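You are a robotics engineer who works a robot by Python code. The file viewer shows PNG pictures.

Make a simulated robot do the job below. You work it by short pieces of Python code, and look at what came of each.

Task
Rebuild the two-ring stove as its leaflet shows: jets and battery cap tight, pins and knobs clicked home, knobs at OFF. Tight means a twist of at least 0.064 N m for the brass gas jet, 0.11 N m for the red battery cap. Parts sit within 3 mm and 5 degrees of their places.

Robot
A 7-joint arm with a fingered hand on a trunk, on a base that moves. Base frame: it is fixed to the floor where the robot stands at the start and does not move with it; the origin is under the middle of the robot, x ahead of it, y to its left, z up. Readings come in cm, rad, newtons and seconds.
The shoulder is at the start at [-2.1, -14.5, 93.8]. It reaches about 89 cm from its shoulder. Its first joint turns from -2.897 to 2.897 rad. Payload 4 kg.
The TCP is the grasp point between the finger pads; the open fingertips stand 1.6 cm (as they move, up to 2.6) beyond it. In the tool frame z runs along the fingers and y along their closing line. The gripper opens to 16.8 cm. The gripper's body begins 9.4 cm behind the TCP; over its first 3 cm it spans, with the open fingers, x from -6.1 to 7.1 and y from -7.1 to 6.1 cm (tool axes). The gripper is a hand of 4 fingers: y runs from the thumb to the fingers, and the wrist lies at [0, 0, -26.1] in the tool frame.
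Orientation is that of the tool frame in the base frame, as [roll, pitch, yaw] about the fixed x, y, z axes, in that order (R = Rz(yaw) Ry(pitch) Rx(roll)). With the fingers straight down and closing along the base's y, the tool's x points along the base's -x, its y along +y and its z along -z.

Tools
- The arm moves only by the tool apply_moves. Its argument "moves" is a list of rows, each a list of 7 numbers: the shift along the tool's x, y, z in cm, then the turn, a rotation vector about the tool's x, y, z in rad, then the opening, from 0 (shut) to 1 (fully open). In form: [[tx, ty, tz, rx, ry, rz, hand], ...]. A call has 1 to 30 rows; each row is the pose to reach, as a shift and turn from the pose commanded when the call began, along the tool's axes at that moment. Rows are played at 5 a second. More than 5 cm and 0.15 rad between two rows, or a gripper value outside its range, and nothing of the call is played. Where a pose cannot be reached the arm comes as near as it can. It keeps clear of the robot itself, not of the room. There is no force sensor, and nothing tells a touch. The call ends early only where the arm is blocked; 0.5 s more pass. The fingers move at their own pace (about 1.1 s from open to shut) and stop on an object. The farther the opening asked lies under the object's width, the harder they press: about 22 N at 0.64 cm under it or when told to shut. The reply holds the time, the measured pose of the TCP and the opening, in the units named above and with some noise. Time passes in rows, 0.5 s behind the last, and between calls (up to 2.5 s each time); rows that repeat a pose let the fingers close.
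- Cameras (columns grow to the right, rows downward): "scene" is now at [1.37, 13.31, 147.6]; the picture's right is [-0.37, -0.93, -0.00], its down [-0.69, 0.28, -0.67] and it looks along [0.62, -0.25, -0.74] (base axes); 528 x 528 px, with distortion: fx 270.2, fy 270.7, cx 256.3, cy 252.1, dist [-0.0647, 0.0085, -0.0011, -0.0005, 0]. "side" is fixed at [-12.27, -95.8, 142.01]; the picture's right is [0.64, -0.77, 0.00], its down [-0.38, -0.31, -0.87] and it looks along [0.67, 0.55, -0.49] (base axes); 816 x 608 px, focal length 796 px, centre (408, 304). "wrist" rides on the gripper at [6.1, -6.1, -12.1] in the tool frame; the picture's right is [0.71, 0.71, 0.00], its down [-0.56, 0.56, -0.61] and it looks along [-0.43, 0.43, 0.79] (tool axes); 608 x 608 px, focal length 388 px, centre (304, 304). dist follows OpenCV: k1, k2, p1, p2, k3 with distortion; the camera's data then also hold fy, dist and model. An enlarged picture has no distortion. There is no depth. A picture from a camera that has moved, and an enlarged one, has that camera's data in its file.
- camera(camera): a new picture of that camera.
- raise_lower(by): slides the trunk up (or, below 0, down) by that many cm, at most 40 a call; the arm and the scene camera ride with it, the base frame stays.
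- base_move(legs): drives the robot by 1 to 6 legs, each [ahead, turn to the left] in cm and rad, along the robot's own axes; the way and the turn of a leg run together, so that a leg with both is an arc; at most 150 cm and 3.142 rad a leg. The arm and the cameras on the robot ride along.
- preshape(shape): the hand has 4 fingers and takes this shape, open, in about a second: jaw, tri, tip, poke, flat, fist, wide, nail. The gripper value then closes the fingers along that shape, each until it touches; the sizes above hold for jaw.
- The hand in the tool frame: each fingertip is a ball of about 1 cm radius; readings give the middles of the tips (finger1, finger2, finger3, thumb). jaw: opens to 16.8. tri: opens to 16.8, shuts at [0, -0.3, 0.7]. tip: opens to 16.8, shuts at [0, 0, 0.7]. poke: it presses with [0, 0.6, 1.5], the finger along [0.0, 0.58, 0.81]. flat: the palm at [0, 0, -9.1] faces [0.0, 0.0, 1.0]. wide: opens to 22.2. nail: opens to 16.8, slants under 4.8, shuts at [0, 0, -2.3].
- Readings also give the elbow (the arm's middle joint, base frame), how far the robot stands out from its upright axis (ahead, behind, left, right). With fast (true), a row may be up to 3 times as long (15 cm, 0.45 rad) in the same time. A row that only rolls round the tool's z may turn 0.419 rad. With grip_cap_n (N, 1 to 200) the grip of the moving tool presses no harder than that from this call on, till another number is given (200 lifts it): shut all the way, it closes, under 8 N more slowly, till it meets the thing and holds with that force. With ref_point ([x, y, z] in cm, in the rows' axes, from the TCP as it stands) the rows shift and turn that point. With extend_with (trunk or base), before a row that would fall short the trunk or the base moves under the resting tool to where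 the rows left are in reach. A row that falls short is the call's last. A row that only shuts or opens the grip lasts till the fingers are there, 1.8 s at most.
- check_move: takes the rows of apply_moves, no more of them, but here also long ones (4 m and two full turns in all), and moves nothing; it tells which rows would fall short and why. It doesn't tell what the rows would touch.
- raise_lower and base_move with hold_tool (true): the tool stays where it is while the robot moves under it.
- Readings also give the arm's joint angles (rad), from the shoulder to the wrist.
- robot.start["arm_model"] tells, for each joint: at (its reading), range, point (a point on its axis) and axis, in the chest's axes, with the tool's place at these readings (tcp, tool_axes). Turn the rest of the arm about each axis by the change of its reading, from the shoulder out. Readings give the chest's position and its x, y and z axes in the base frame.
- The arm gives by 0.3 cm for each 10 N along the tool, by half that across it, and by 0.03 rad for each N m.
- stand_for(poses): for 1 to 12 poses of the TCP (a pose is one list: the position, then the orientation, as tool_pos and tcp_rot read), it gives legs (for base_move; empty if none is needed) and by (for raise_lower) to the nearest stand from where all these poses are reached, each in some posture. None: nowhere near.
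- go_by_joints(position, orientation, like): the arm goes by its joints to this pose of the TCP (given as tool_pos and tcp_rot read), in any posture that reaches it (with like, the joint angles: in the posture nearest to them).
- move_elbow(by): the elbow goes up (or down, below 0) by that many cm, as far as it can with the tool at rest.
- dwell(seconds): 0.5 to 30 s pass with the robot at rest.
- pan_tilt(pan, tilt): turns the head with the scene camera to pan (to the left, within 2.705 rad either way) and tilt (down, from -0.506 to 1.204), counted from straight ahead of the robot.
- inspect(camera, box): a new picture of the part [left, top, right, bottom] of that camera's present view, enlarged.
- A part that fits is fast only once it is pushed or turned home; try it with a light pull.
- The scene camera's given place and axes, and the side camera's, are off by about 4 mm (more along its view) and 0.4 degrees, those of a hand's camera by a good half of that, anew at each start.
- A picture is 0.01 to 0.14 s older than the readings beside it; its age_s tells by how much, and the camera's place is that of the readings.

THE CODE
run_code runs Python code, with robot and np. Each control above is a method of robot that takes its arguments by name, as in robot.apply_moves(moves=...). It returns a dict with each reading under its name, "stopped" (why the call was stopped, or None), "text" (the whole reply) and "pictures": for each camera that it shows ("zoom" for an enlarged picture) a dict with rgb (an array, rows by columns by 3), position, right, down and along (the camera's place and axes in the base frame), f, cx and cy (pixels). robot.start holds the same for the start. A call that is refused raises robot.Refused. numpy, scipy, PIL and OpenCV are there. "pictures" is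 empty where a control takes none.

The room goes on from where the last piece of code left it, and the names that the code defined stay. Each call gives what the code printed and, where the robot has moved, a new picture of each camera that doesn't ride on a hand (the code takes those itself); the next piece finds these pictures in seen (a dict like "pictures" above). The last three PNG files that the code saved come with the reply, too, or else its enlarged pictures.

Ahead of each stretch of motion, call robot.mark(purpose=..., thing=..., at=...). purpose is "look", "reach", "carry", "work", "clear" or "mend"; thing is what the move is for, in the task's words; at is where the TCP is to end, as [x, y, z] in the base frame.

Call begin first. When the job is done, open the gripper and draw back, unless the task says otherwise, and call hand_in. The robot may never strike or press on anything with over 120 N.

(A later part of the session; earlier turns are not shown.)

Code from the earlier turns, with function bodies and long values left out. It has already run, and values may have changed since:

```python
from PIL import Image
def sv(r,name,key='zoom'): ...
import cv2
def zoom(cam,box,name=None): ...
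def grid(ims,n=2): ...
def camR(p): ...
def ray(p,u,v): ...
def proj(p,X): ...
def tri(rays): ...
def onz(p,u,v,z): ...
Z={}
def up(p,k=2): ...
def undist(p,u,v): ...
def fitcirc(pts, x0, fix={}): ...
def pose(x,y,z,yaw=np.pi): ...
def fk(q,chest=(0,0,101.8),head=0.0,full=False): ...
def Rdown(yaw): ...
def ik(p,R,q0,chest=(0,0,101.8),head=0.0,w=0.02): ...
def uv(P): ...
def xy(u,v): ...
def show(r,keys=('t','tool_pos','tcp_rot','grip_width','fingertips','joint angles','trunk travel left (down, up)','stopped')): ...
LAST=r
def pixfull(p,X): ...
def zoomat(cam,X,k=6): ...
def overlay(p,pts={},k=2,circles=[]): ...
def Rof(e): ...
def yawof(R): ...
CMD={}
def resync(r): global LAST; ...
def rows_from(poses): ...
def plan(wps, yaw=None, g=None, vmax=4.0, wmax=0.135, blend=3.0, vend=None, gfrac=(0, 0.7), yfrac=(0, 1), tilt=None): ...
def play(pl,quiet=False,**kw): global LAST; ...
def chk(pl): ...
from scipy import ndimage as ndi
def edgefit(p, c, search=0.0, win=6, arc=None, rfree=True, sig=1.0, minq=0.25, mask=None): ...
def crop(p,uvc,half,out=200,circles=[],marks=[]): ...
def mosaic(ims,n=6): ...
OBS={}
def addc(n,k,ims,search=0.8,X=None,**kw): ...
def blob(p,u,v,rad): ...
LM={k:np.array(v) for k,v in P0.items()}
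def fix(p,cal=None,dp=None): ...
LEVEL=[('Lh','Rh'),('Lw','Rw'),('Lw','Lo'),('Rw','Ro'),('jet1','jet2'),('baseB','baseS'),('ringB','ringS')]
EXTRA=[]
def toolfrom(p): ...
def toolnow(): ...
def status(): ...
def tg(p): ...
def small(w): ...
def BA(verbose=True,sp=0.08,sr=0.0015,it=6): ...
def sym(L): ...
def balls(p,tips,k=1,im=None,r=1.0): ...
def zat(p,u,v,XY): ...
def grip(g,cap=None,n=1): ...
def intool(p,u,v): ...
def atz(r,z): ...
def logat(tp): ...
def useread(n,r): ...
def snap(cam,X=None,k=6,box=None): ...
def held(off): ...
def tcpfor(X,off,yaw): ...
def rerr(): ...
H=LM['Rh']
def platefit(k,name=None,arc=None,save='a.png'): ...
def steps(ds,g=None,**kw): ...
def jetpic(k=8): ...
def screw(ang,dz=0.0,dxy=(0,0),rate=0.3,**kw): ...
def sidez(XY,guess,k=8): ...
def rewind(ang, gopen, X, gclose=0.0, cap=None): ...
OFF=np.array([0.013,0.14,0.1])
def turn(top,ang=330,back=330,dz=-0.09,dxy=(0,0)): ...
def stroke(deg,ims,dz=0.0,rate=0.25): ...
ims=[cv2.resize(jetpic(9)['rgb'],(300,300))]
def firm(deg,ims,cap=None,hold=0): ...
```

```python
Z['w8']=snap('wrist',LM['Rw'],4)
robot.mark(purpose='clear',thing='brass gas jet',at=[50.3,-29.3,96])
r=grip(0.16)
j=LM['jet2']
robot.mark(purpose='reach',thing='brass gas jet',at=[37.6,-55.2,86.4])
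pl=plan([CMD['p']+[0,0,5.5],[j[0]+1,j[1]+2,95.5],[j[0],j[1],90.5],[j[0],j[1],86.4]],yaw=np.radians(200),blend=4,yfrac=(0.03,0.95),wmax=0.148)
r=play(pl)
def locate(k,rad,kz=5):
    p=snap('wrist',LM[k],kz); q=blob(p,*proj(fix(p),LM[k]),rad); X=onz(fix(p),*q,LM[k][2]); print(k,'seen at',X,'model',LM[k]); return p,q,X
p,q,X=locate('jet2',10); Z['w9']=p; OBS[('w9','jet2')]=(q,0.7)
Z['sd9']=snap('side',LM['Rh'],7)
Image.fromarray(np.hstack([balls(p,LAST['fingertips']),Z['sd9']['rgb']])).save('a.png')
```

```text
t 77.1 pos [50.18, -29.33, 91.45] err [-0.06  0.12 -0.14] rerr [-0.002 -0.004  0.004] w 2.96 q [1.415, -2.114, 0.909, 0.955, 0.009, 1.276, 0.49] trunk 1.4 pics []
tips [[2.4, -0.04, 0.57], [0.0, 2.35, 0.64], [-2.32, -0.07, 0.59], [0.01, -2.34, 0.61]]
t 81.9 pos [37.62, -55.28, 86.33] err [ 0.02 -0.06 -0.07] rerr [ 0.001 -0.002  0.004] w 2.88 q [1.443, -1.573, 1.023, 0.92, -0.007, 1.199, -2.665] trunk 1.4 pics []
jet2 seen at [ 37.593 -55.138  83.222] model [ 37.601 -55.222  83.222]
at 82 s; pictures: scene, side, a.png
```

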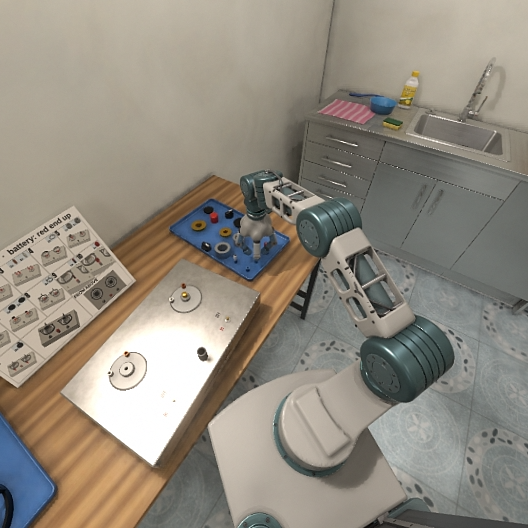

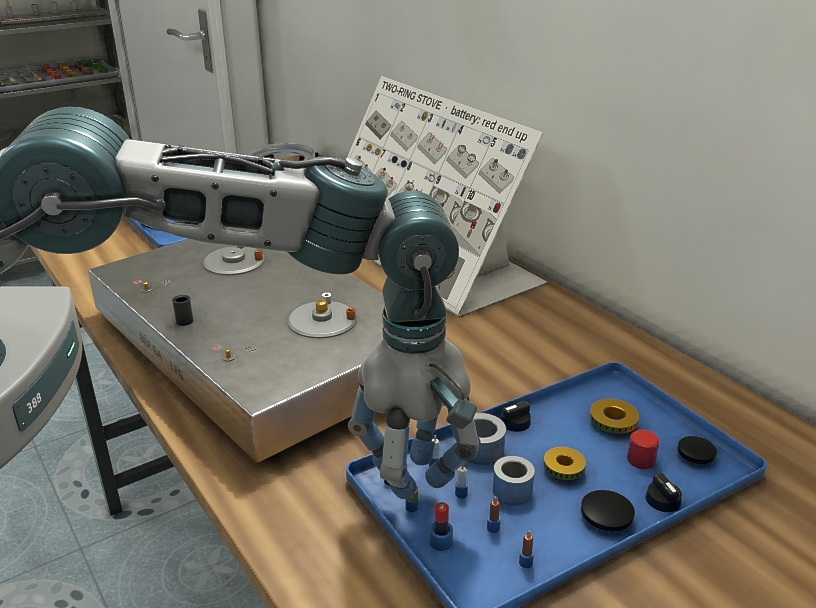

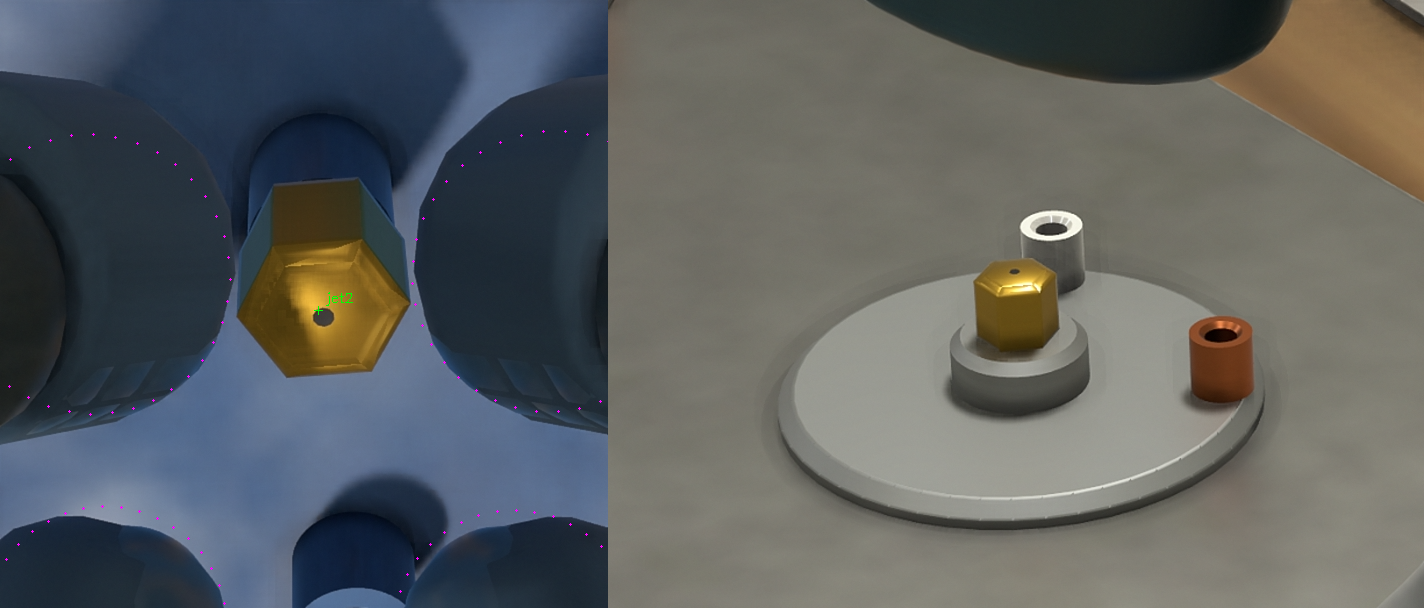

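```python
OFF=np.array([0.02,0.12,0.25]); y=CMD['yaw']; e=rerr(); e[2]=0
T=tcpfor(X,OFF,y)-e
r=play(plan([[T[0],T[1],85.3],T],vmax=1.0,blend=0.6)); print('jet in tool',Rof(r['tcp_rot']).T@(X-r['tool_pos']))
r=grip(0,12)
p=jetpic(9)
H=LM['Lh']; print(H)
robot.mark(purpose='carry',thing='brass gas jet',at=[54.3,-6.8,93.3])
r=play(plan([CMD['p']+[0,0,13],[48,-24,98.5],[H[0],H[1],97.5],[H[0],H[1],93.2]],yaw=np.radians(272),blend=5,yfrac=(0.15,0.95))); print(r['fingertips'],r['chest position'])
p=jetpic(9); pw,c=platefit('L','w10'); Z['sd10']=snap('side',held(OFF)-[0,0,1],8)
Image.fromarray(np.hstack([balls(Z['sd10'],[]),overlay(fix(pw),{},1,[c])])).save('a.png')
```

```text
t 83.2 pos [37.72, -55.06, 83.45] err [ 0.09  0.13 -0.02] rerr [ 0.001 -0.002  0.002] w 2.88 q [1.445, -1.578, 1.066, 0.941, -0.005, 1.134, -2.66] trunk 1.4 pics []
jet in tool [ 0.147 -0.03   0.228]
t 84.5 pos [37.7, -55.09, 83.48] err [0.07 0.1  0.01] rerr [ 0.001 -0.002  0.002] w 1.05 q [1.445, -1.576, 1.066, 0.941, -0.005, 1.134, -2.66] trunk 1.4 pics []
tips [[1.56, 0.0, 0.55], [-0.02, 1.44, 0.63], [-1.21, 0.02, 0.52], [-0.03, -1.25, 0.58]]
in hand [0.135 0.09  0.25 ]
[54.364 -6.758 90.122]
t 88.8 pos [54.15, -6.9, 93.07] err [-0.21 -0.14 -0.13] rerr [ 0.    -0.003 -0.002] w 1.19 q [0.778, -2.023, 0.738, 1.199, 0.0, 1.201, -2.805] trunk 1.4 pics []
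[[1.53, -0.02, 0.61], [0.06, 1.43, 0.61], [-1.21, 0.02, 0.52], [-0.03, -1.25, 0.58]] [6.8, -3.23, 109.03]
in hand [0.106 0.091 0.25 ]
plate [54.142 -6.917 89.122  4.25 ] 0.24521907655528177 0.925
at 89 s; pictures: scene, side, a.png
```

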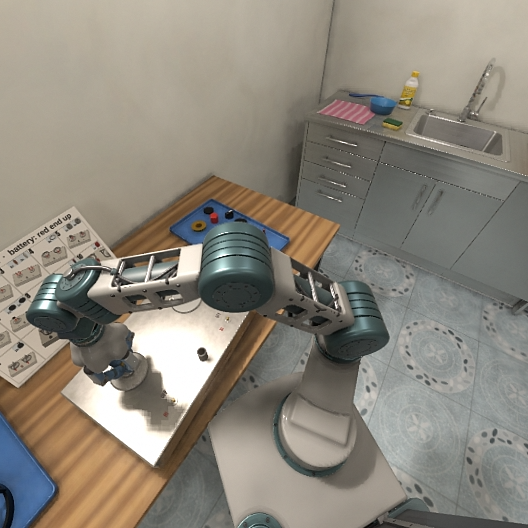

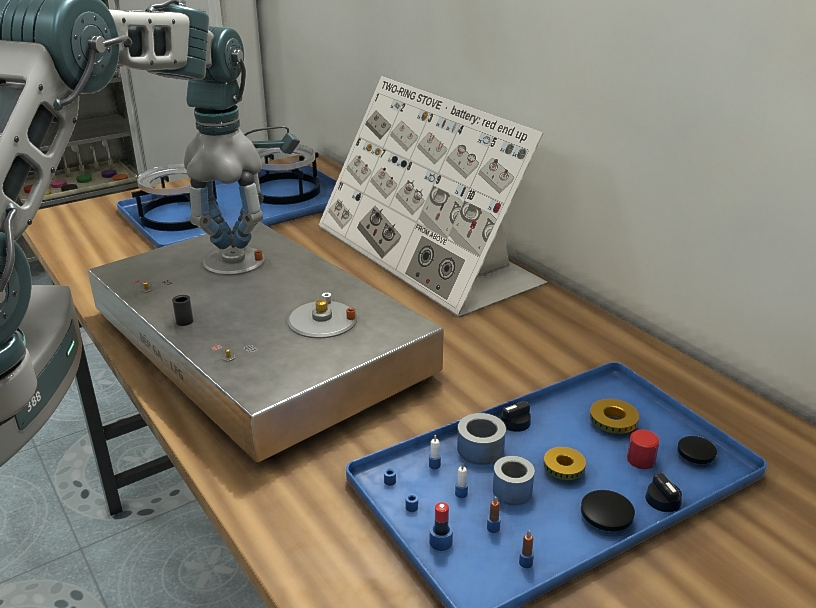

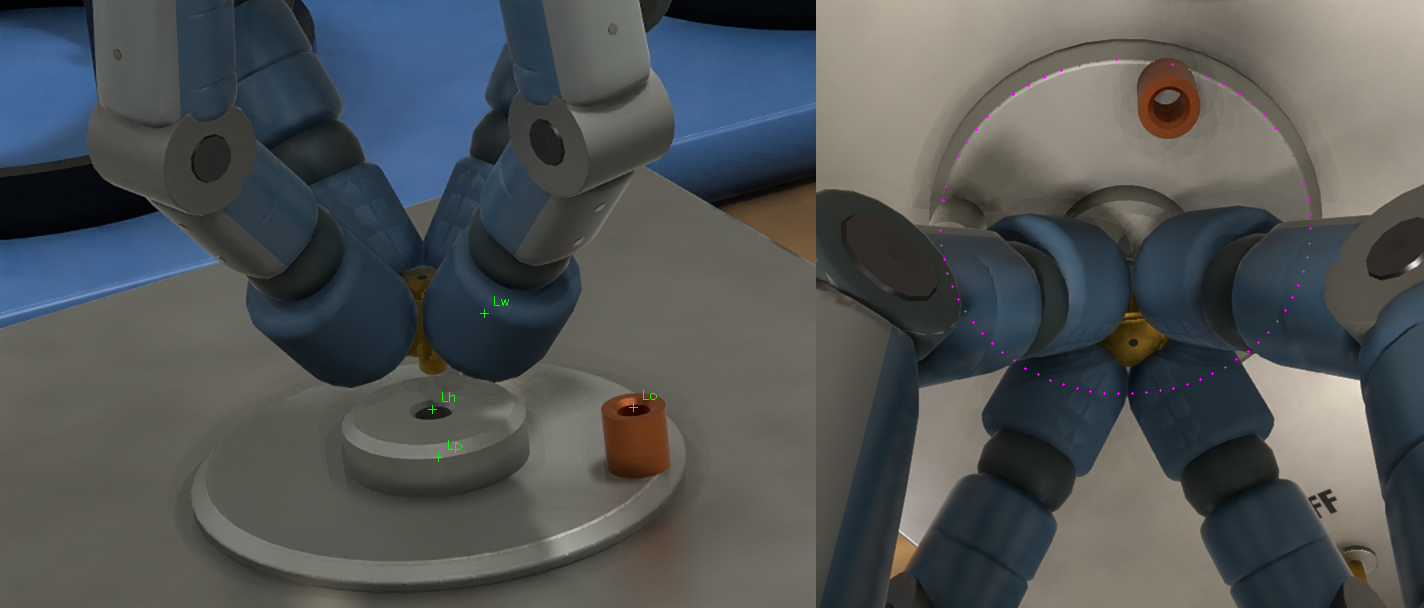

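```python
def addf(n,k,r,ims=None,X=None,s=0.7,**kw):
    pf=fix(Z[n]); X=LM[k] if X is None else X
    c,q,e,f=edgefit(pf,[*X,r],**kw); OBS[(n,k)]=(q,s); print(n,k,c,round(e,2),round(f,2))
    if ims is not None:
        sc=np.linalg.norm(proj(pf,c[:3]+np.array(pf['right'])*c[3])-q); im=crop(pf,q,sc*1.4,200,circles=[c],marks=[q]); cv2.putText(im,n+' '+k,(2,10),0,0.4,(255,255,0),1); ims.append(im)
    return c
ims=[]
Z['w10b']=snap('wrist',LM['Lo'],6)
addf('w10b','Lo',0.6,ims,search=0.4,win=5); addf('w7','Ro',0.6,ims,search=0.2,win=3); addf('w8','Rw',0.6,ims,search=0.3,win=4)
az=np.radians(272+45); addf('w10','Lp',4.25,ims,search=0.3,win=3,arc=(az-1.1,az+1.1),rfree=False)
az=np.radians(240+45); addf('w7','Rp',4.25,ims,search=0.0,win=3,arc=(az-1.1,az+1.1),rfree=False,s=1)
addf('w6b','Rp',4.25,ims,win=4,arc=np.radians([150,300]),rfree=False,s=1.5)
addf('sb1','Rp',4.25,ims,win=3,arc=np.radians([150,320]),rfree=False); addf('sb0','Lp',4.25,ims,win=3,arc=np.radians([150,320]),rfree=False)
LEVEL+=[('Lp','Rp')]
EXTRA[:]=[sym,lambda L:np.r_[L['Lp'][:2]-L['Lh'][:2],L['Rp'][:2]-L['Rh'][:2]]/0.01]
OBS.pop(('w9','jet2'))
Image.fromarray(mosaic(ims,8)).save('a.png')
D=BA(sp=0.03); print({k:np.round(v[:3],2).tolist() for k,v in D.items()})
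```

```text
w10b Lo [ 56.313 -10.007  90.323   0.597] 0.22 1.0
w7 Ro [ 52.601 -32.532  90.322   0.596] 0.24 0.95
w8 Rw [ 53.549 -27.334  90.322   0.611] 0.46 0.62
w10 Lp [54.142 -6.917 89.122  4.25 ] 0.25 0.92
w7 Rp [ 50.394 -29.474  89.121   4.25 ] 0.51 0.75
w6b Rp [ 50.366 -29.484  89.121   4.25 ] 0.39 0.78
sb1 Rp [ 50.382 -29.463  89.121   4.25 ] 0.23 0.72
sb0 Lp [54.339 -6.787 89.122  4.25 ] 0.24 0.65
Lh [54.224 -6.869 90.159] +- [0.03 0.03 0.18]
Lo [ 56.427 -10.003  90.364] +- [0.03 0.03 0.18]
Lp [54.225 -6.873 89.135] +- [0.03 0.03 0.18]
Lw [57.362 -4.647 90.36 ] +- [0.03 0.03 0.18]
Rh [ 50.342 -29.505  90.158] +- [0.02 0.02 0.18]
Ro [ 52.583 -32.617  90.348] +- [0.02 0.02 0.18]
Rp [ 50.343 -29.504  89.136] +- [0.02 0.02 0.18]
Rsp [ 36.573 -27.146  89.789] +- [0.04 0.04 0.18]
Rw [ 53.484 -27.285  90.356] +- [0.02 0.02 0.18]
baseB [ 50.387 -55.403  83.767] +- [0.03 0.03 0.19]
baseS [ 46.715 -62.281  83.766] +- [0.04 0.03 0.19]
d0m [ 5.73  -1.101 -4.35 ] +- [0.02 0.03 0.18]
d0p [ 5.704  1.089 -4.348] +- [0.04 0.04 0.18]
d1p [ 1.086  5.686 -4.343] +- [0.03 0.03 0.18]
d2p [-5.702  1.094 -4.346] +- [0.04 0.04 0.18]
d3p [ 1.092 -5.746 -4.346] +- [0.04 0.03 0.18]
j1h [0.013 0.117 0.202] +- [0.03 0.03 0.18]
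jet1 [ 39.212 -50.757  83.28 ] +- [0.02 0.03 0.18]
jet2 [ 37.609 -55.276  83.278] +- [0.02 0.03 0.18]
ringB [ 64.984 -65.256  82.178] +- [0.06 0.05 0.2 ]
ringS [ 53.302 -64.971  82.175] +- [0.05 0.04 0.2 ]
tube [ 38.491 -15.823  92.045] +- [0.03 0.03 0.17]
side [0.0271, -0.2603, -0.2884, -0.0029, 0.0004, 0.0019]
scene [-0.4185, -0.1583, 0.4711, -0.0042, 0.0011, -0.001]
wrist [-0.2449, -0.0617, 0.2159, -0.0005, -0.0048, 0.0052]
st0 [-0.1226, -0.0449, 0.0001]
rms 0.40288182746040496 [] cost 65.91447707218845
{'T[38.69, -50.65, 86.18]': [0.02, 0.03, 0.01], 'T[38.74, -51.2, 91.96]': [0.03, -0.02, 0.02], 'T[39.19, -50.79, 88.1]': [0.04, -0.0, 0.04], 'T[39.28, -50.74, 83.61]': [-0.03, -0.01, -0.01], 'T[50.19, -29.51, 93.65]': [-0.02, 0.01, -0.03], 'T[50.3, -29.28, 91.68]': [-0.04, -0.0, -0.01], 'T[50.66, -29.47, 92.64]': [-0.05, -0.04, 0.0], 'T[54.15, -6.9, 93.07]': [0.06, 0.02, 0.0], 'T[9.82, -45.19, 113.34]': [-0.02, 0.01, -0.01], 'sc0': [-0.0, -0.0, -0.0], 'sc1': [0.0, -0.0, 0.0], 'sc2': [0.0, -0.0, -0.0], 'scene(np.float64(17.81), np.float64(4.32), np.float64(156.45))': [0.0, 0.0, -0.0]}
at 89 s; pictures: a.png
```

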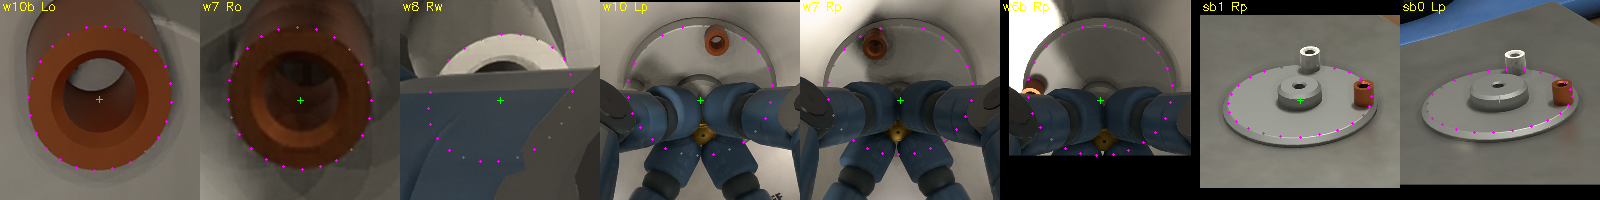

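```python
OFF=np.array([0.1,0.09,0.2])
p=snap('wrist',held(OFF),9); q=blob(p,*proj(fix(p),held(OFF)),18); OFF=atz(intool(p,*q),0.2); print('OFF',OFF)
pw,c=platefit('L'); print('jet-hole (wrist)',held(OFF)[:2]-c[:2])
ps=fix(Z['sd10']); qs=blob(Z['sd10'],421,277,4); o,d=ray(ps,*qs); rt=np.array([d[1],-d[0],0]);rt/=np.linalg.norm(rt)
print('side: jet right of hole by',np.dot(o-LM['Lh'],rt),'dir',rt,'top z',zat(ps,*qs,LM['Lh'][:2])-LM['Lh'][2],held(OFF)[2]-LM['Lh'][2])
```

```text
OFF [0.126 0.044 0.2  ]
plate [54.19  -6.932 89.159  4.25 ] 0.2682054825444924 0.8875
jet-hole (wrist) [-0.08  -0.095]
side: jet right of hole by 0.08532014885211936 dir [ 0.8   -0.599  0.   ] top z 2.7172410777329077 2.7109046297864126
at 89 s; pictures: 239_zoom.png, 240_zoom.png
```

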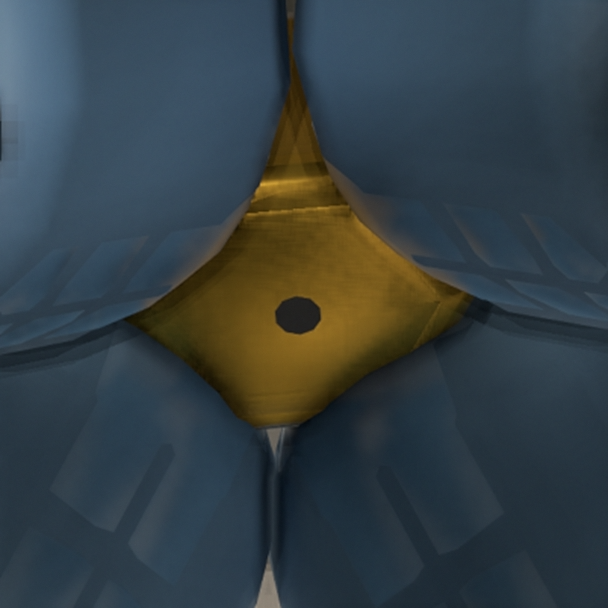

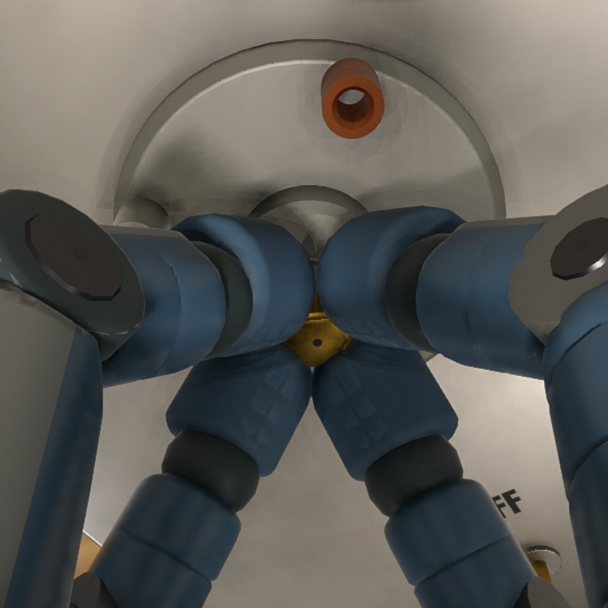

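```python
H=held(OFF)-[-0.026,-0.135,0]; H[2]=LM['Lh'][2]; print(H)
robot.mark(purpose='work',thing='brass gas jet',at=[54.2,-6.8,92.0])
r=steps([[0.026,0.135,-0.3],[0.026,0.135,-0.6]]); e=held(OFF)-H; print('top - seat',e)
dx,dy=-e[0],-e[1]; dz=1.62-e[2]
r=steps([[dx,dy,dz*0.3],[dx,dy,dz*0.65],[dx,dy,dz]]); print('top - seat',held(OFF)-H,r['fingertips'])
z,ps,q=sidez(H[:2],held(OFF)[2]); print('top from side',z-H[2]); Image.fromarray(np.hstack([ps['rgb'],jetpic(9)['rgb']])).save('a.png')
```

```text
[54.137 -6.892 90.159]
t 89.5 pos [54.53, -6.62, 92.68] err [0.14 0.   0.08] rerr [ 0.    -0.003 -0.002] w 1.19 q [0.773, -2.023, 0.747, 1.201, 0.0, 1.19, -2.8] trunk 1.4 pics []
top - seat [0.354 0.145 2.321]
t 90.3 pos [54.03, -6.73, 92.33] err [-0.01  0.04  0.43] rerr [ 0.    -0.005 -0.002] w 1.2 q [0.791, -2.037, 0.744, 1.222, 0.0, 1.171, -2.803] trunk 1.4 pics []
top - seat [-0.146  0.035  1.971] [[1.53, -0.02, 0.61], [0.06, 1.43, 0.61], [-1.21, 0.02, 0.52], [-0.03, -1.25, 0.58]]
top from side 2.183094542240738
in hand [0.113 0.055 0.2  ]
at 90 s; pictures: scene, side, a.png
```

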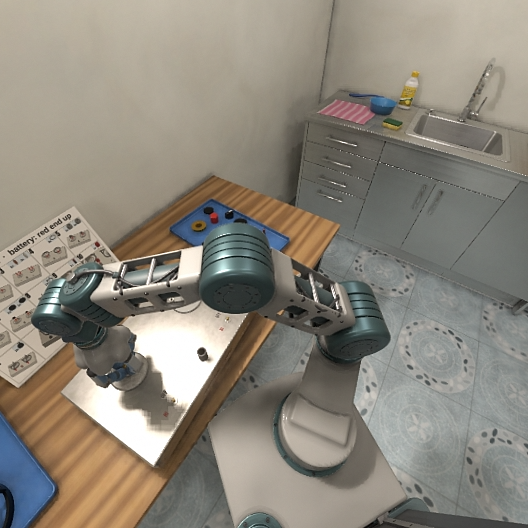

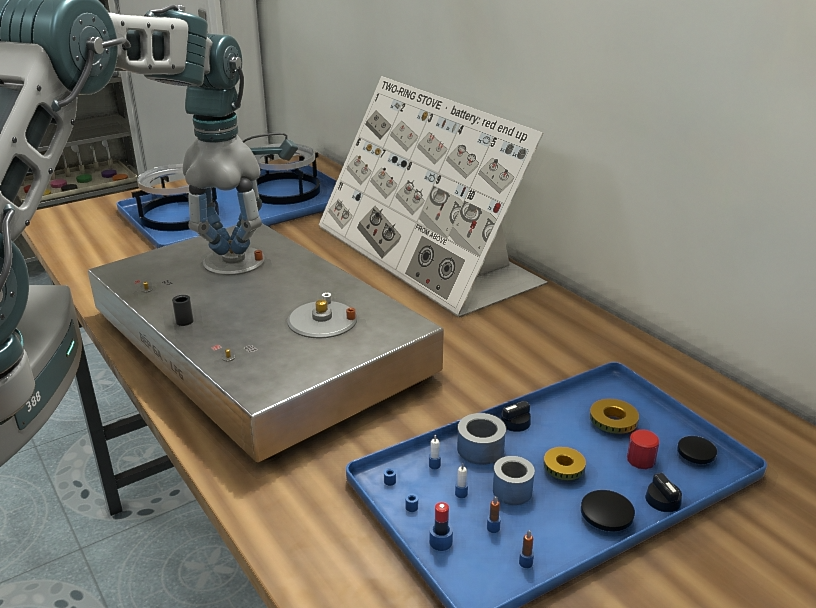

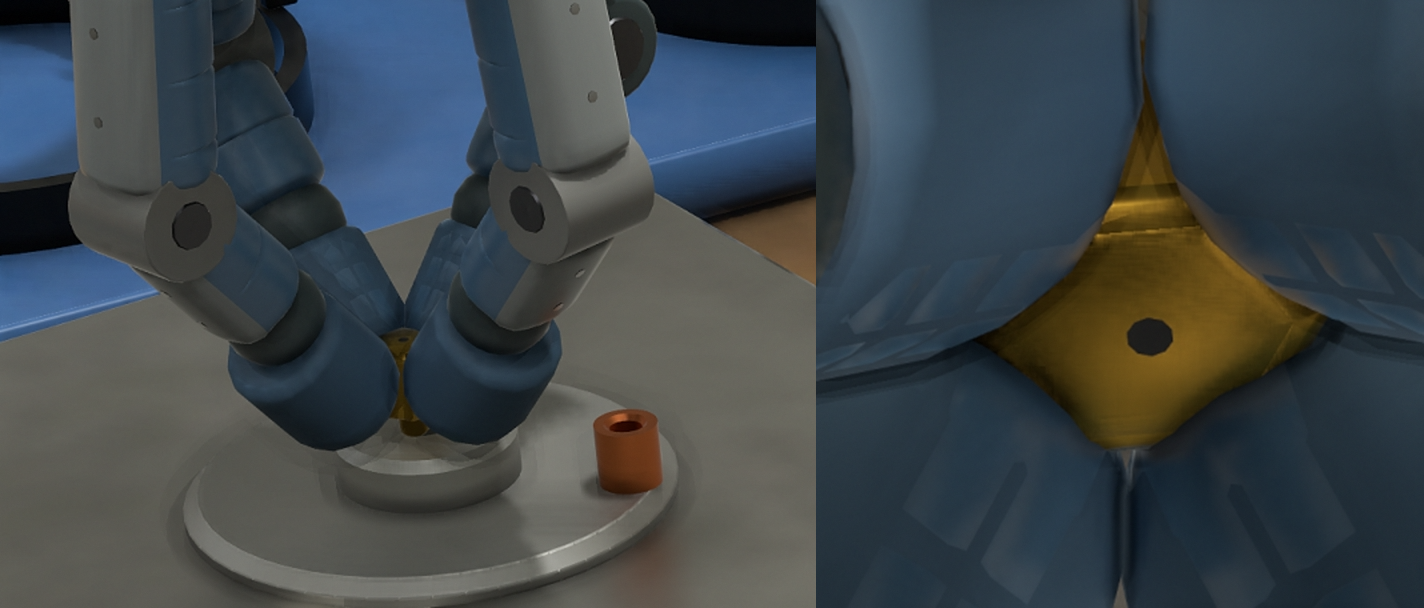

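```python
robot.mark(purpose='mend',thing='brass gas jet',at=[54.2,-6.8,92.5])
r=steps([[0.03,0,0.4],[0.13,-0.04,0.6],[0.13,-0.04,0.6]]); print('top - seat',held(OFF)-H); status()
r=robot.dwell(seconds=0.6); LAST=r; print(r['tool_pos'],rerr(),r['chest position'],'top - seat',held(OFF)-H); status()
pw,c=platefit('L'); print('jet-hole (wrist)',held(OFF)[:2]-c[:2])
ps=snap('side',held(OFF)-[0,0,1],10); Image.fromarray(overlay(fix(ps),{'h':LM['Lh'],'tip':held(OFF)-[0,0,2.0]},1)).save('a.png')
```

```text
t 91.1 pos [54.31, -6.66, 92.69] err [0.14 0.15 0.19] rerr [ 0.    -0.003 -0.002] w 1.2 q [0.778, -2.028, 0.738, 1.215, 0.0, 1.183, -2.801] trunk 1.4 pics []
top - seat [0.134 0.105 2.331]
tool(cam) [54.198 -6.782 92.693] err [0.03 0.03 0.19] rerr [ 0.001 -0.003 -0.001]
[54.31, -6.67, 92.69] [0.144 0.138 0.191] [6.81, -3.22, 109.03] top - seat [0.134 0.095 2.331]
tool(cam) [54.196 -6.802 92.694] err [0.03 0.01 0.19] rerr [ 0.001 -0.003 -0.001]
plate [54.488 -6.839 89.159  4.25 ] 0.2747544548750486 0.825
jet-hole (wrist) [-0.217  0.042]
at 92 s; pictures: scene, side, a.png
```

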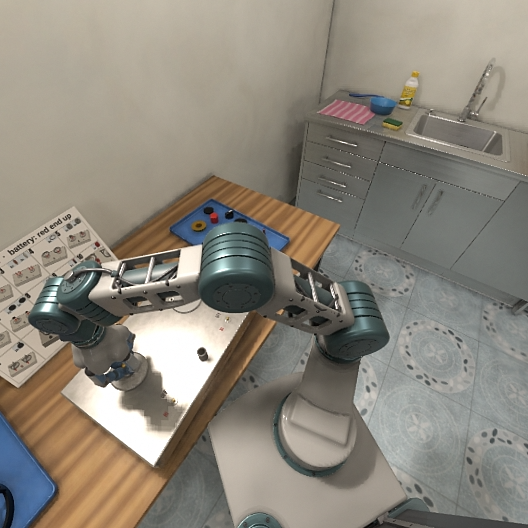

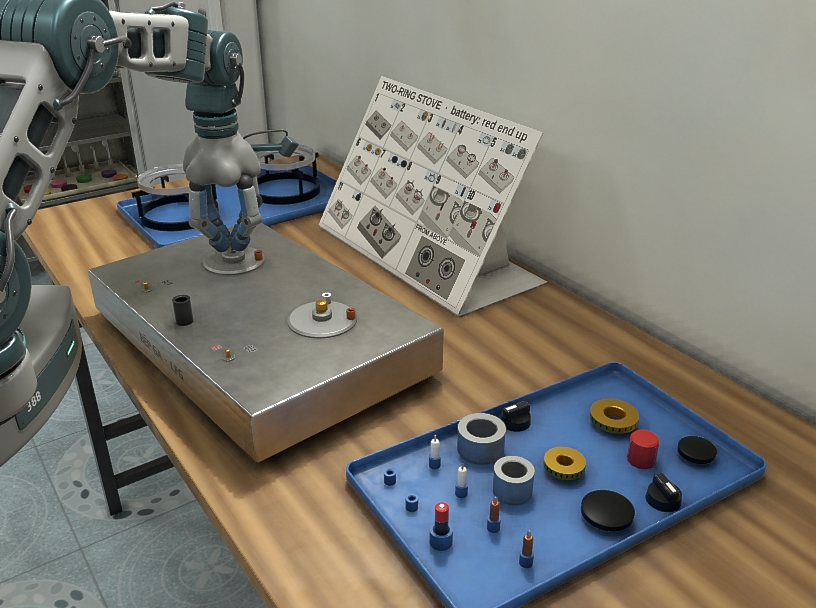

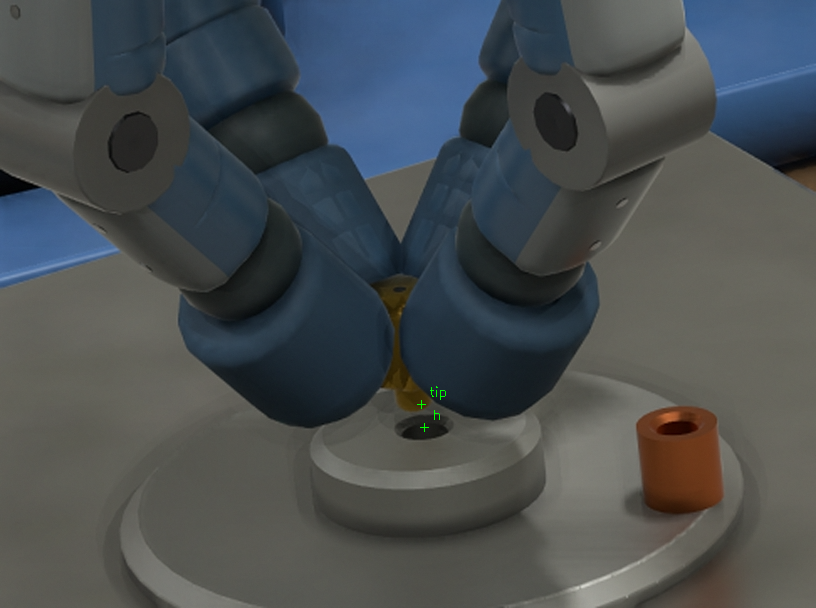

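```python
robot.mark(purpose='work',thing='brass gas jet',at=[54.3,-6.8,92.0])
H=LM['Lh'].copy()
r=steps([[0.18,-0.01,-0.1],[0.18,-0.01,-0.3],[0.18,-0.01,-0.55],[0.18,-0.01,-0.8]]); print('top - seat',held(OFF)-H)
ps=snap('side',H+[0,0,1],10); Image.fromarray(overlay(fix(ps),{'h':LM['Lh'],'1.73':H+[0,0,1.73]},1)).save('a.png')
```

```text
t 92.8 pos [54.37, -6.78, 91.93] err [0.02 0.04 0.23] rerr [ 0.    -0.005 -0.   ] w 1.23 q [0.775, -2.021, 0.75, 1.216, -0.002, 1.169, -2.805] trunk 1.4 pics []
top - seat [ 0.107 -0.039  1.571]
at 93 s; pictures: scene, side, a.png
```

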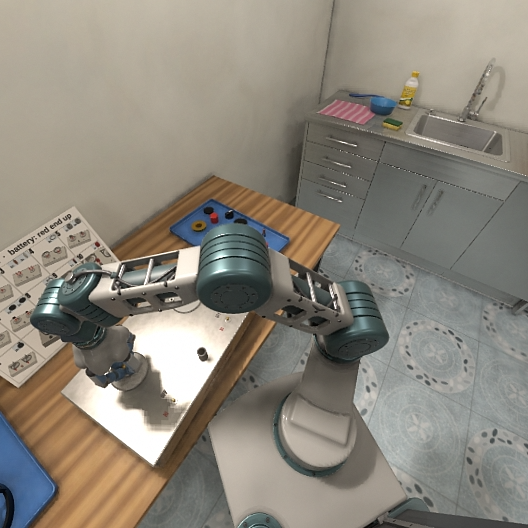

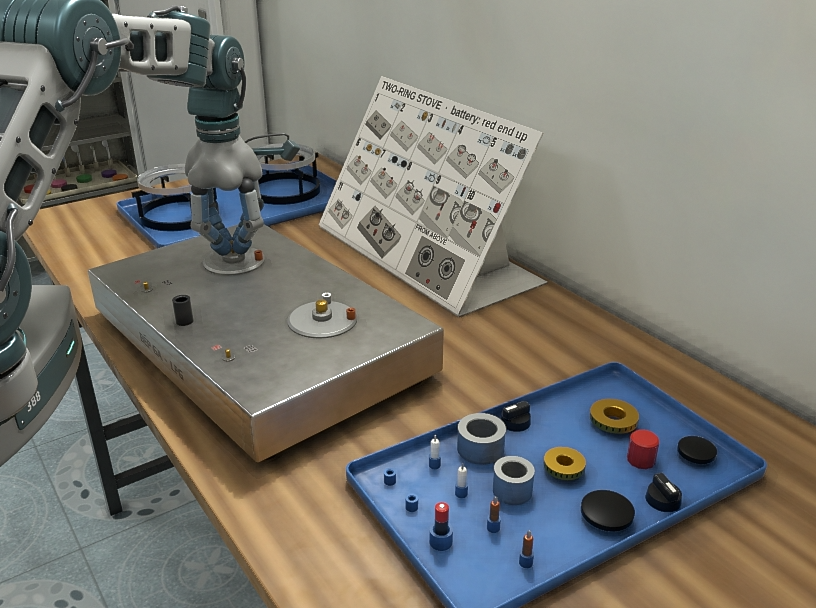

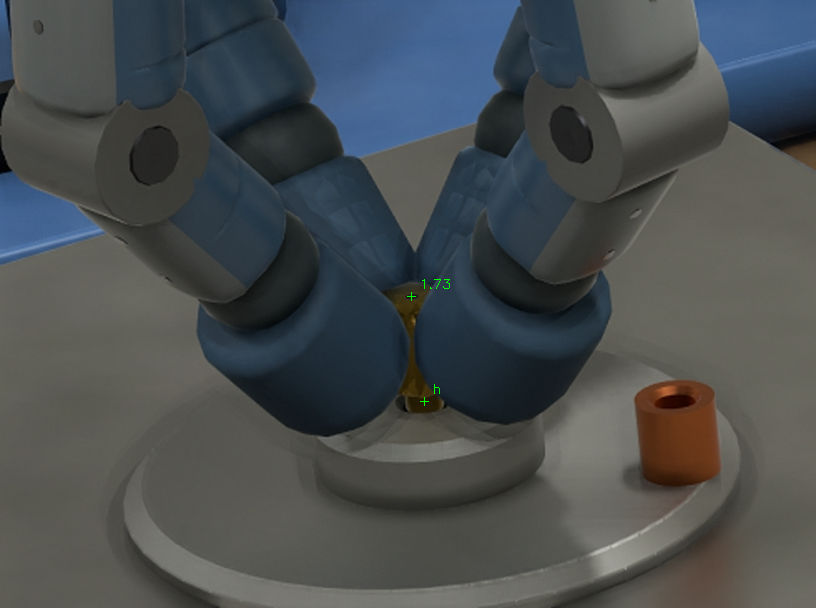

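```python
def topmark(H,hs,k=10):
    ps=snap('side',H+[0,0,1],k); pf=fix(ps); q=proj(pf,H+[0,0,1.3])
    im=crop(ps,q,90,400,marks=[proj(pf,H+[0.35*0.8,-0.35*0.6,h]) for h in hs]); return im
r=screw(np.radians(326),dz=-0.03,dxy=(-0.04,0.04)); ims=[topmark(H,[1.73,1.34])]
OFF=np.array([0.03,0.11,0.2])
r=rewind(np.radians(330),0.14,H+[0.03,-0.03,1.62]); a=jetpic(9)
r=screw(np.radians(330),dz=-0.08); b=jetpic(9); ims+=[cv2.resize(a['rgb'],(400,400)),cv2.resize(b['rgb'],(400,400)),topmark(H,[1.73,1.34])]
Image.fromarray(np.hstack(ims)).save('a.png')
```

```text
t 97.1 pos [54.22, -6.61, 91.92] err [-0.01  0.17  0.25] rerr [ 0.    -0.007 -0.001] w 1.2 q [0.885, -2.117, 0.826, 1.096, 0.003, 1.215, 2.866] trunk 1.4 pics []
top - seat [0.035 0.131 1.561] [[1.52, 0.02, 0.49], [0.06, 1.43, 0.61], [-1.26, -0.05, 0.63], [-0.03, -1.25, 0.58]]
t 102.4 pos [54.26, -6.66, 91.93] err [-0.1   0.2  -0.05] rerr [-0.005 -0.001  0.001] w 1.2 q [0.648, -1.916, 0.677, 1.353, 0.01, 1.114, -2.862] trunk 1.4 pics []
top - seat [-0.07   0.166  1.571] [[1.52, 0.03, 0.69], [-0.05, 1.55, 0.6], [-1.26, -0.05, 0.63], [0.0, -1.44, 0.59]]
in hand [0.052 0.059 0.2  ]
t 106.8 pos [54.31, -6.65, 91.84] err [-0.02  0.16 -0.06] rerr [ 0.002  0.004 -0.003] w 1.25 q [0.853, -2.086, 0.815, 1.114, -0.009, 1.216, 2.88] trunk 1.4 pics []
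top - seat [0.013 0.13  1.481] [[1.35, -0.02, 0.59], [0.08, 1.49, 0.65], [-1.26, -0.05, 0.63], [0.01, -1.41, 0.5]]
in hand [0.051 0.063 0.2  ]
at 107 s; pictures: scene, side, a.png
```

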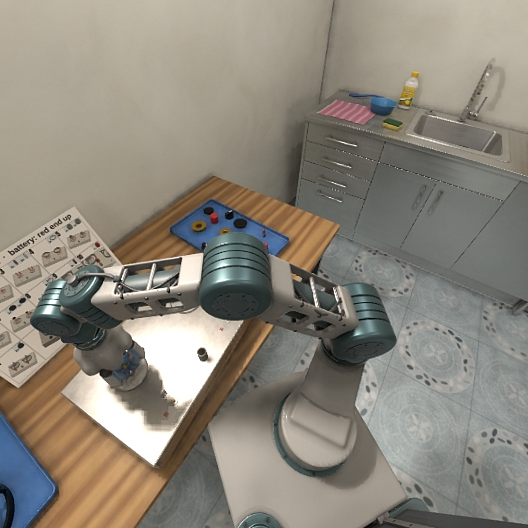

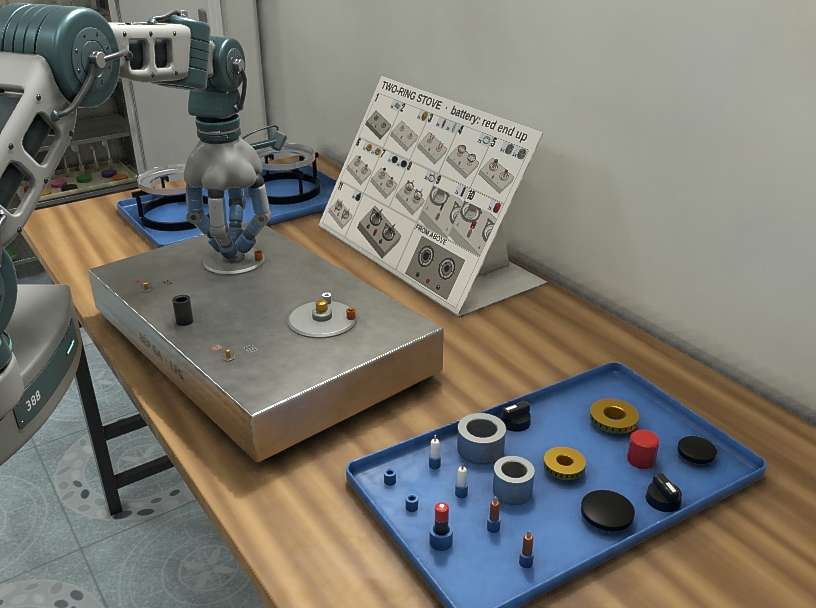

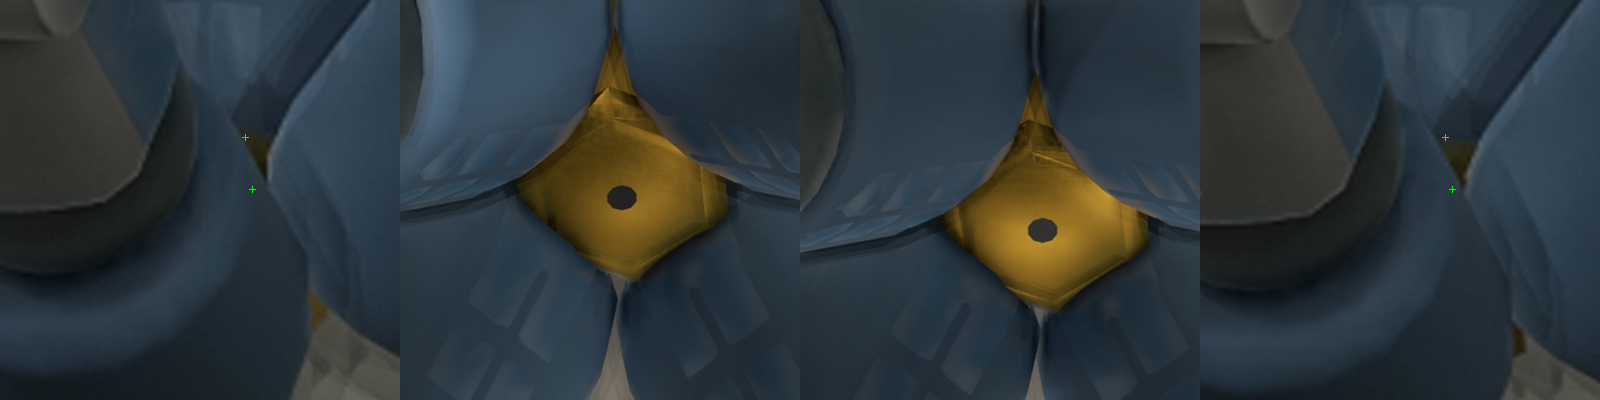

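```python
ims=[]
def sidetop(H,guess):
    ps=snap('side',H+[0,0,1],8); pf=fix(ps); q0=proj(pf,H+[0,0,guess]); g=ps['rgb'].astype(float)
    s=ndi.gaussian_filter(g[...,0]-g[...,2],1.2); u,v=int(q0[0]),int(q0[1]); w=s[v-7:v+8,u-5:u+6]; i=np.unravel_index(w.argmin(),w.shape); q=(u-5+i[1]+0.5,v-7+i[0]+0.5)
    return zat(pf,*q,H[:2])-H[2],crop(ps,q0,50,300,marks=[q])
for top in (1.55,1.47):
    r=rewind(np.radians(330),0.14,H+[0.03,-0.03,top]); a=jetpic(9); z,im=sidetop(H,top); print('top',z)
    r=screw(np.radians(330),dz=-0.07); b=jetpic(9); ims+=[im,cv2.resize(a['rgb'],(300,300)),cv2.resize(b['rgb'],(300,300))]
Image.fromarray(mosaic(ims,3)).save('a.png')
```

```text
t 112.4 pos [54.38, -6.81, 91.92] err [0.02 0.05 0.01] rerr [ 0.004 -0.     0.003] w 0.97 q [0.637, -1.897, 0.668, 1.363, -0.009, 1.108, -2.857] trunk 1.4 pics []
top - seat [0.05  0.018 1.561] [[1.35, -0.02, 0.59], [0.08, 1.49, 0.65], [-1.45, -0.04, 0.54], [0.01, -1.17, 0.65]]
in hand [0.006 0.11  0.2  ]
top 1.559215903572536
t 116.9 pos [54.33, -6.7, 91.88] err [0.   0.11 0.04] rerr [ 0.004 -0.005 -0.001] w 0.93 q [0.867, -2.098, 0.812, 1.114, -0.005, 1.21, 2.875] trunk 1.4 pics []
top - seat [0.035 0.08  1.52 ] [[1.35, -0.02, 0.59], [0.08, 1.49, 0.65], [-1.45, -0.04, 0.54], [0.01, -1.17, 0.65]]
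in hand [0.03  0.081 0.2  ]
t 122.3 pos [54.24, -6.93, 92.03] err [-0.12 -0.07  0.2 ] rerr [-0.     0.004  0.001] w 0.91 q [0.635, -1.897, 0.667, 1.36, -0.002, 1.119, -2.861] trunk 1.4 pics []
top - seat [-0.091 -0.103  1.671] [[1.29, 0.02, 0.7], [0.08, 1.49, 0.65], [-1.48, 0.02, 0.78], [-0.05, -1.33, 0.71]]
in hand [-0.003 -0.001  0.2  ]
top 1.4575507126709084
t 126.8 pos [54.43, -6.85, 91.8] err [ 0.1  -0.04  0.04] rerr [-0.    -0.005 -0.004] w 0.91 q [0.885, -2.114, 0.829, 1.091, 0.005, 1.216, 2.866] trunk 1.4 pics []
top - seat [ 0.135 -0.07   1.441] [[1.29, -0.02, 0.61], [0.07, 1.45, 0.7], [-1.42, 0.01, 0.55], [-0.05, -1.33, 0.71]]
in hand [-0.034  0.019  0.2  ]
at 127 s; pictures: scene, side, a.png
```

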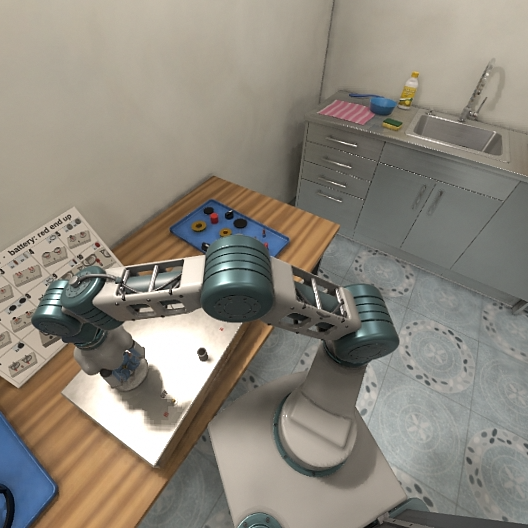

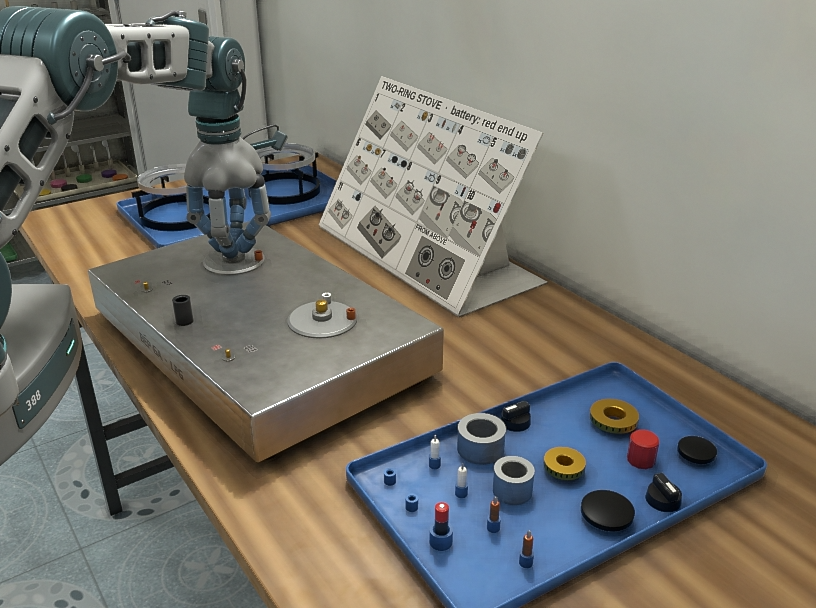

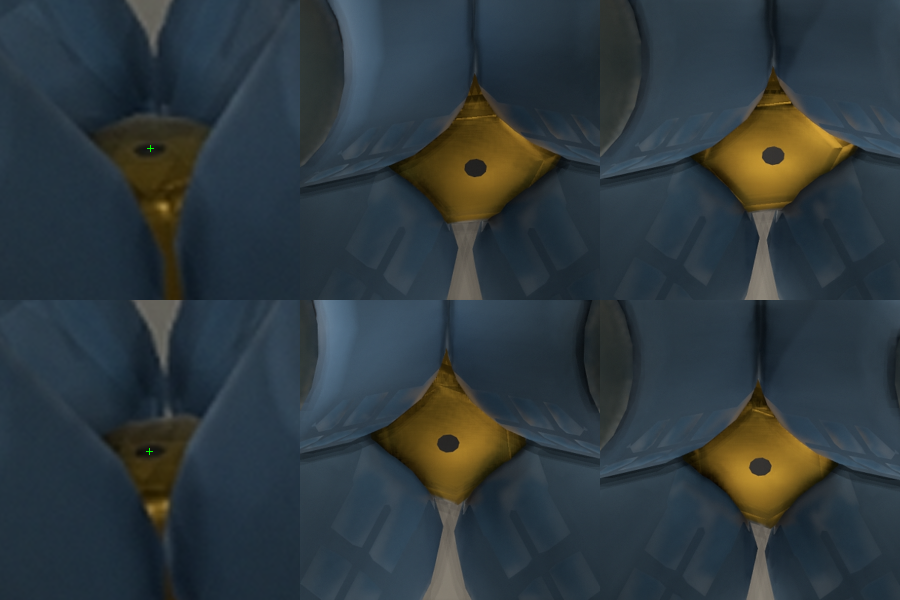

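```python
r=rewind(np.radians(240),0.14,H+[0.03,-0.03,1.33],cap=200); a=jetpic(9); z,im=sidetop(H,1.37); print('top',z)
r=screw(np.radians(135),dz=-0.02,rate=0.25); b=jetpic(9)
r=firm(45,[]); c=jetpic(9); z,im2=sidetop(H,1.34); print('top',z)
Image.fromarray(np.hstack([im]+[cv2.resize(x['rgb'],(300,300)) for x in (a,b,c)]+[im2])).save('a.png')
```

```text
t 131.3 pos [54.24, -6.96, 91.85] err [-0.06  0.04  0.16] rerr [ 0.003  0.002 -0.   ] w 1.28 q [0.71, -1.96, 0.716, 1.295, -0.009, 1.134, -1.293] trunk 1.4 pics []
top - seat [-0.026  0.015  1.491] [[1.29, -0.02, 0.61], [0.04, 1.62, 0.56], [-1.42, 0.01, 0.55], [0.01, -1.31, 0.59]]
in hand [0.003 0.097 0.2  ]
top 1.3761603288696875
t 134.0 pos [54.26, -6.65, 91.65] err [ 0.11  0.2  -0.02] rerr [ 0.006 -0.003  0.003] w 1.29 q [0.819, -2.056, 0.778, 1.19, -0.01, 1.168, 1.049] trunk 1.4 pics []
top - seat [0.141 0.174 1.291] [[1.29, -0.02, 0.61], [-0.05, 1.48, 0.62], [-1.3, 0.05, 0.63], [0.01, -1.31, 0.59]]
in hand [0.004 0.106 0.2  ]
t 135.5 pos [54.36, -6.26, 91.6] err [ 0.15  0.53 -0.07] rerr [-0.001 -0.001  0.013] w 1.32 q [0.822, -2.07, 0.791, 1.154, 0.007, 1.194, 1.819] trunk 1.4 pics []
[[1.2, 0.06, 0.56], [0.09, 1.72, 0.57], [-1.39, -0.05, 0.58], [-0.04, -0.94, 0.32]]
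in hand [ 0.288 -0.069  0.2  ]
top 1.4858415441901371
at 135 s; pictures: scene, side, a.png
```

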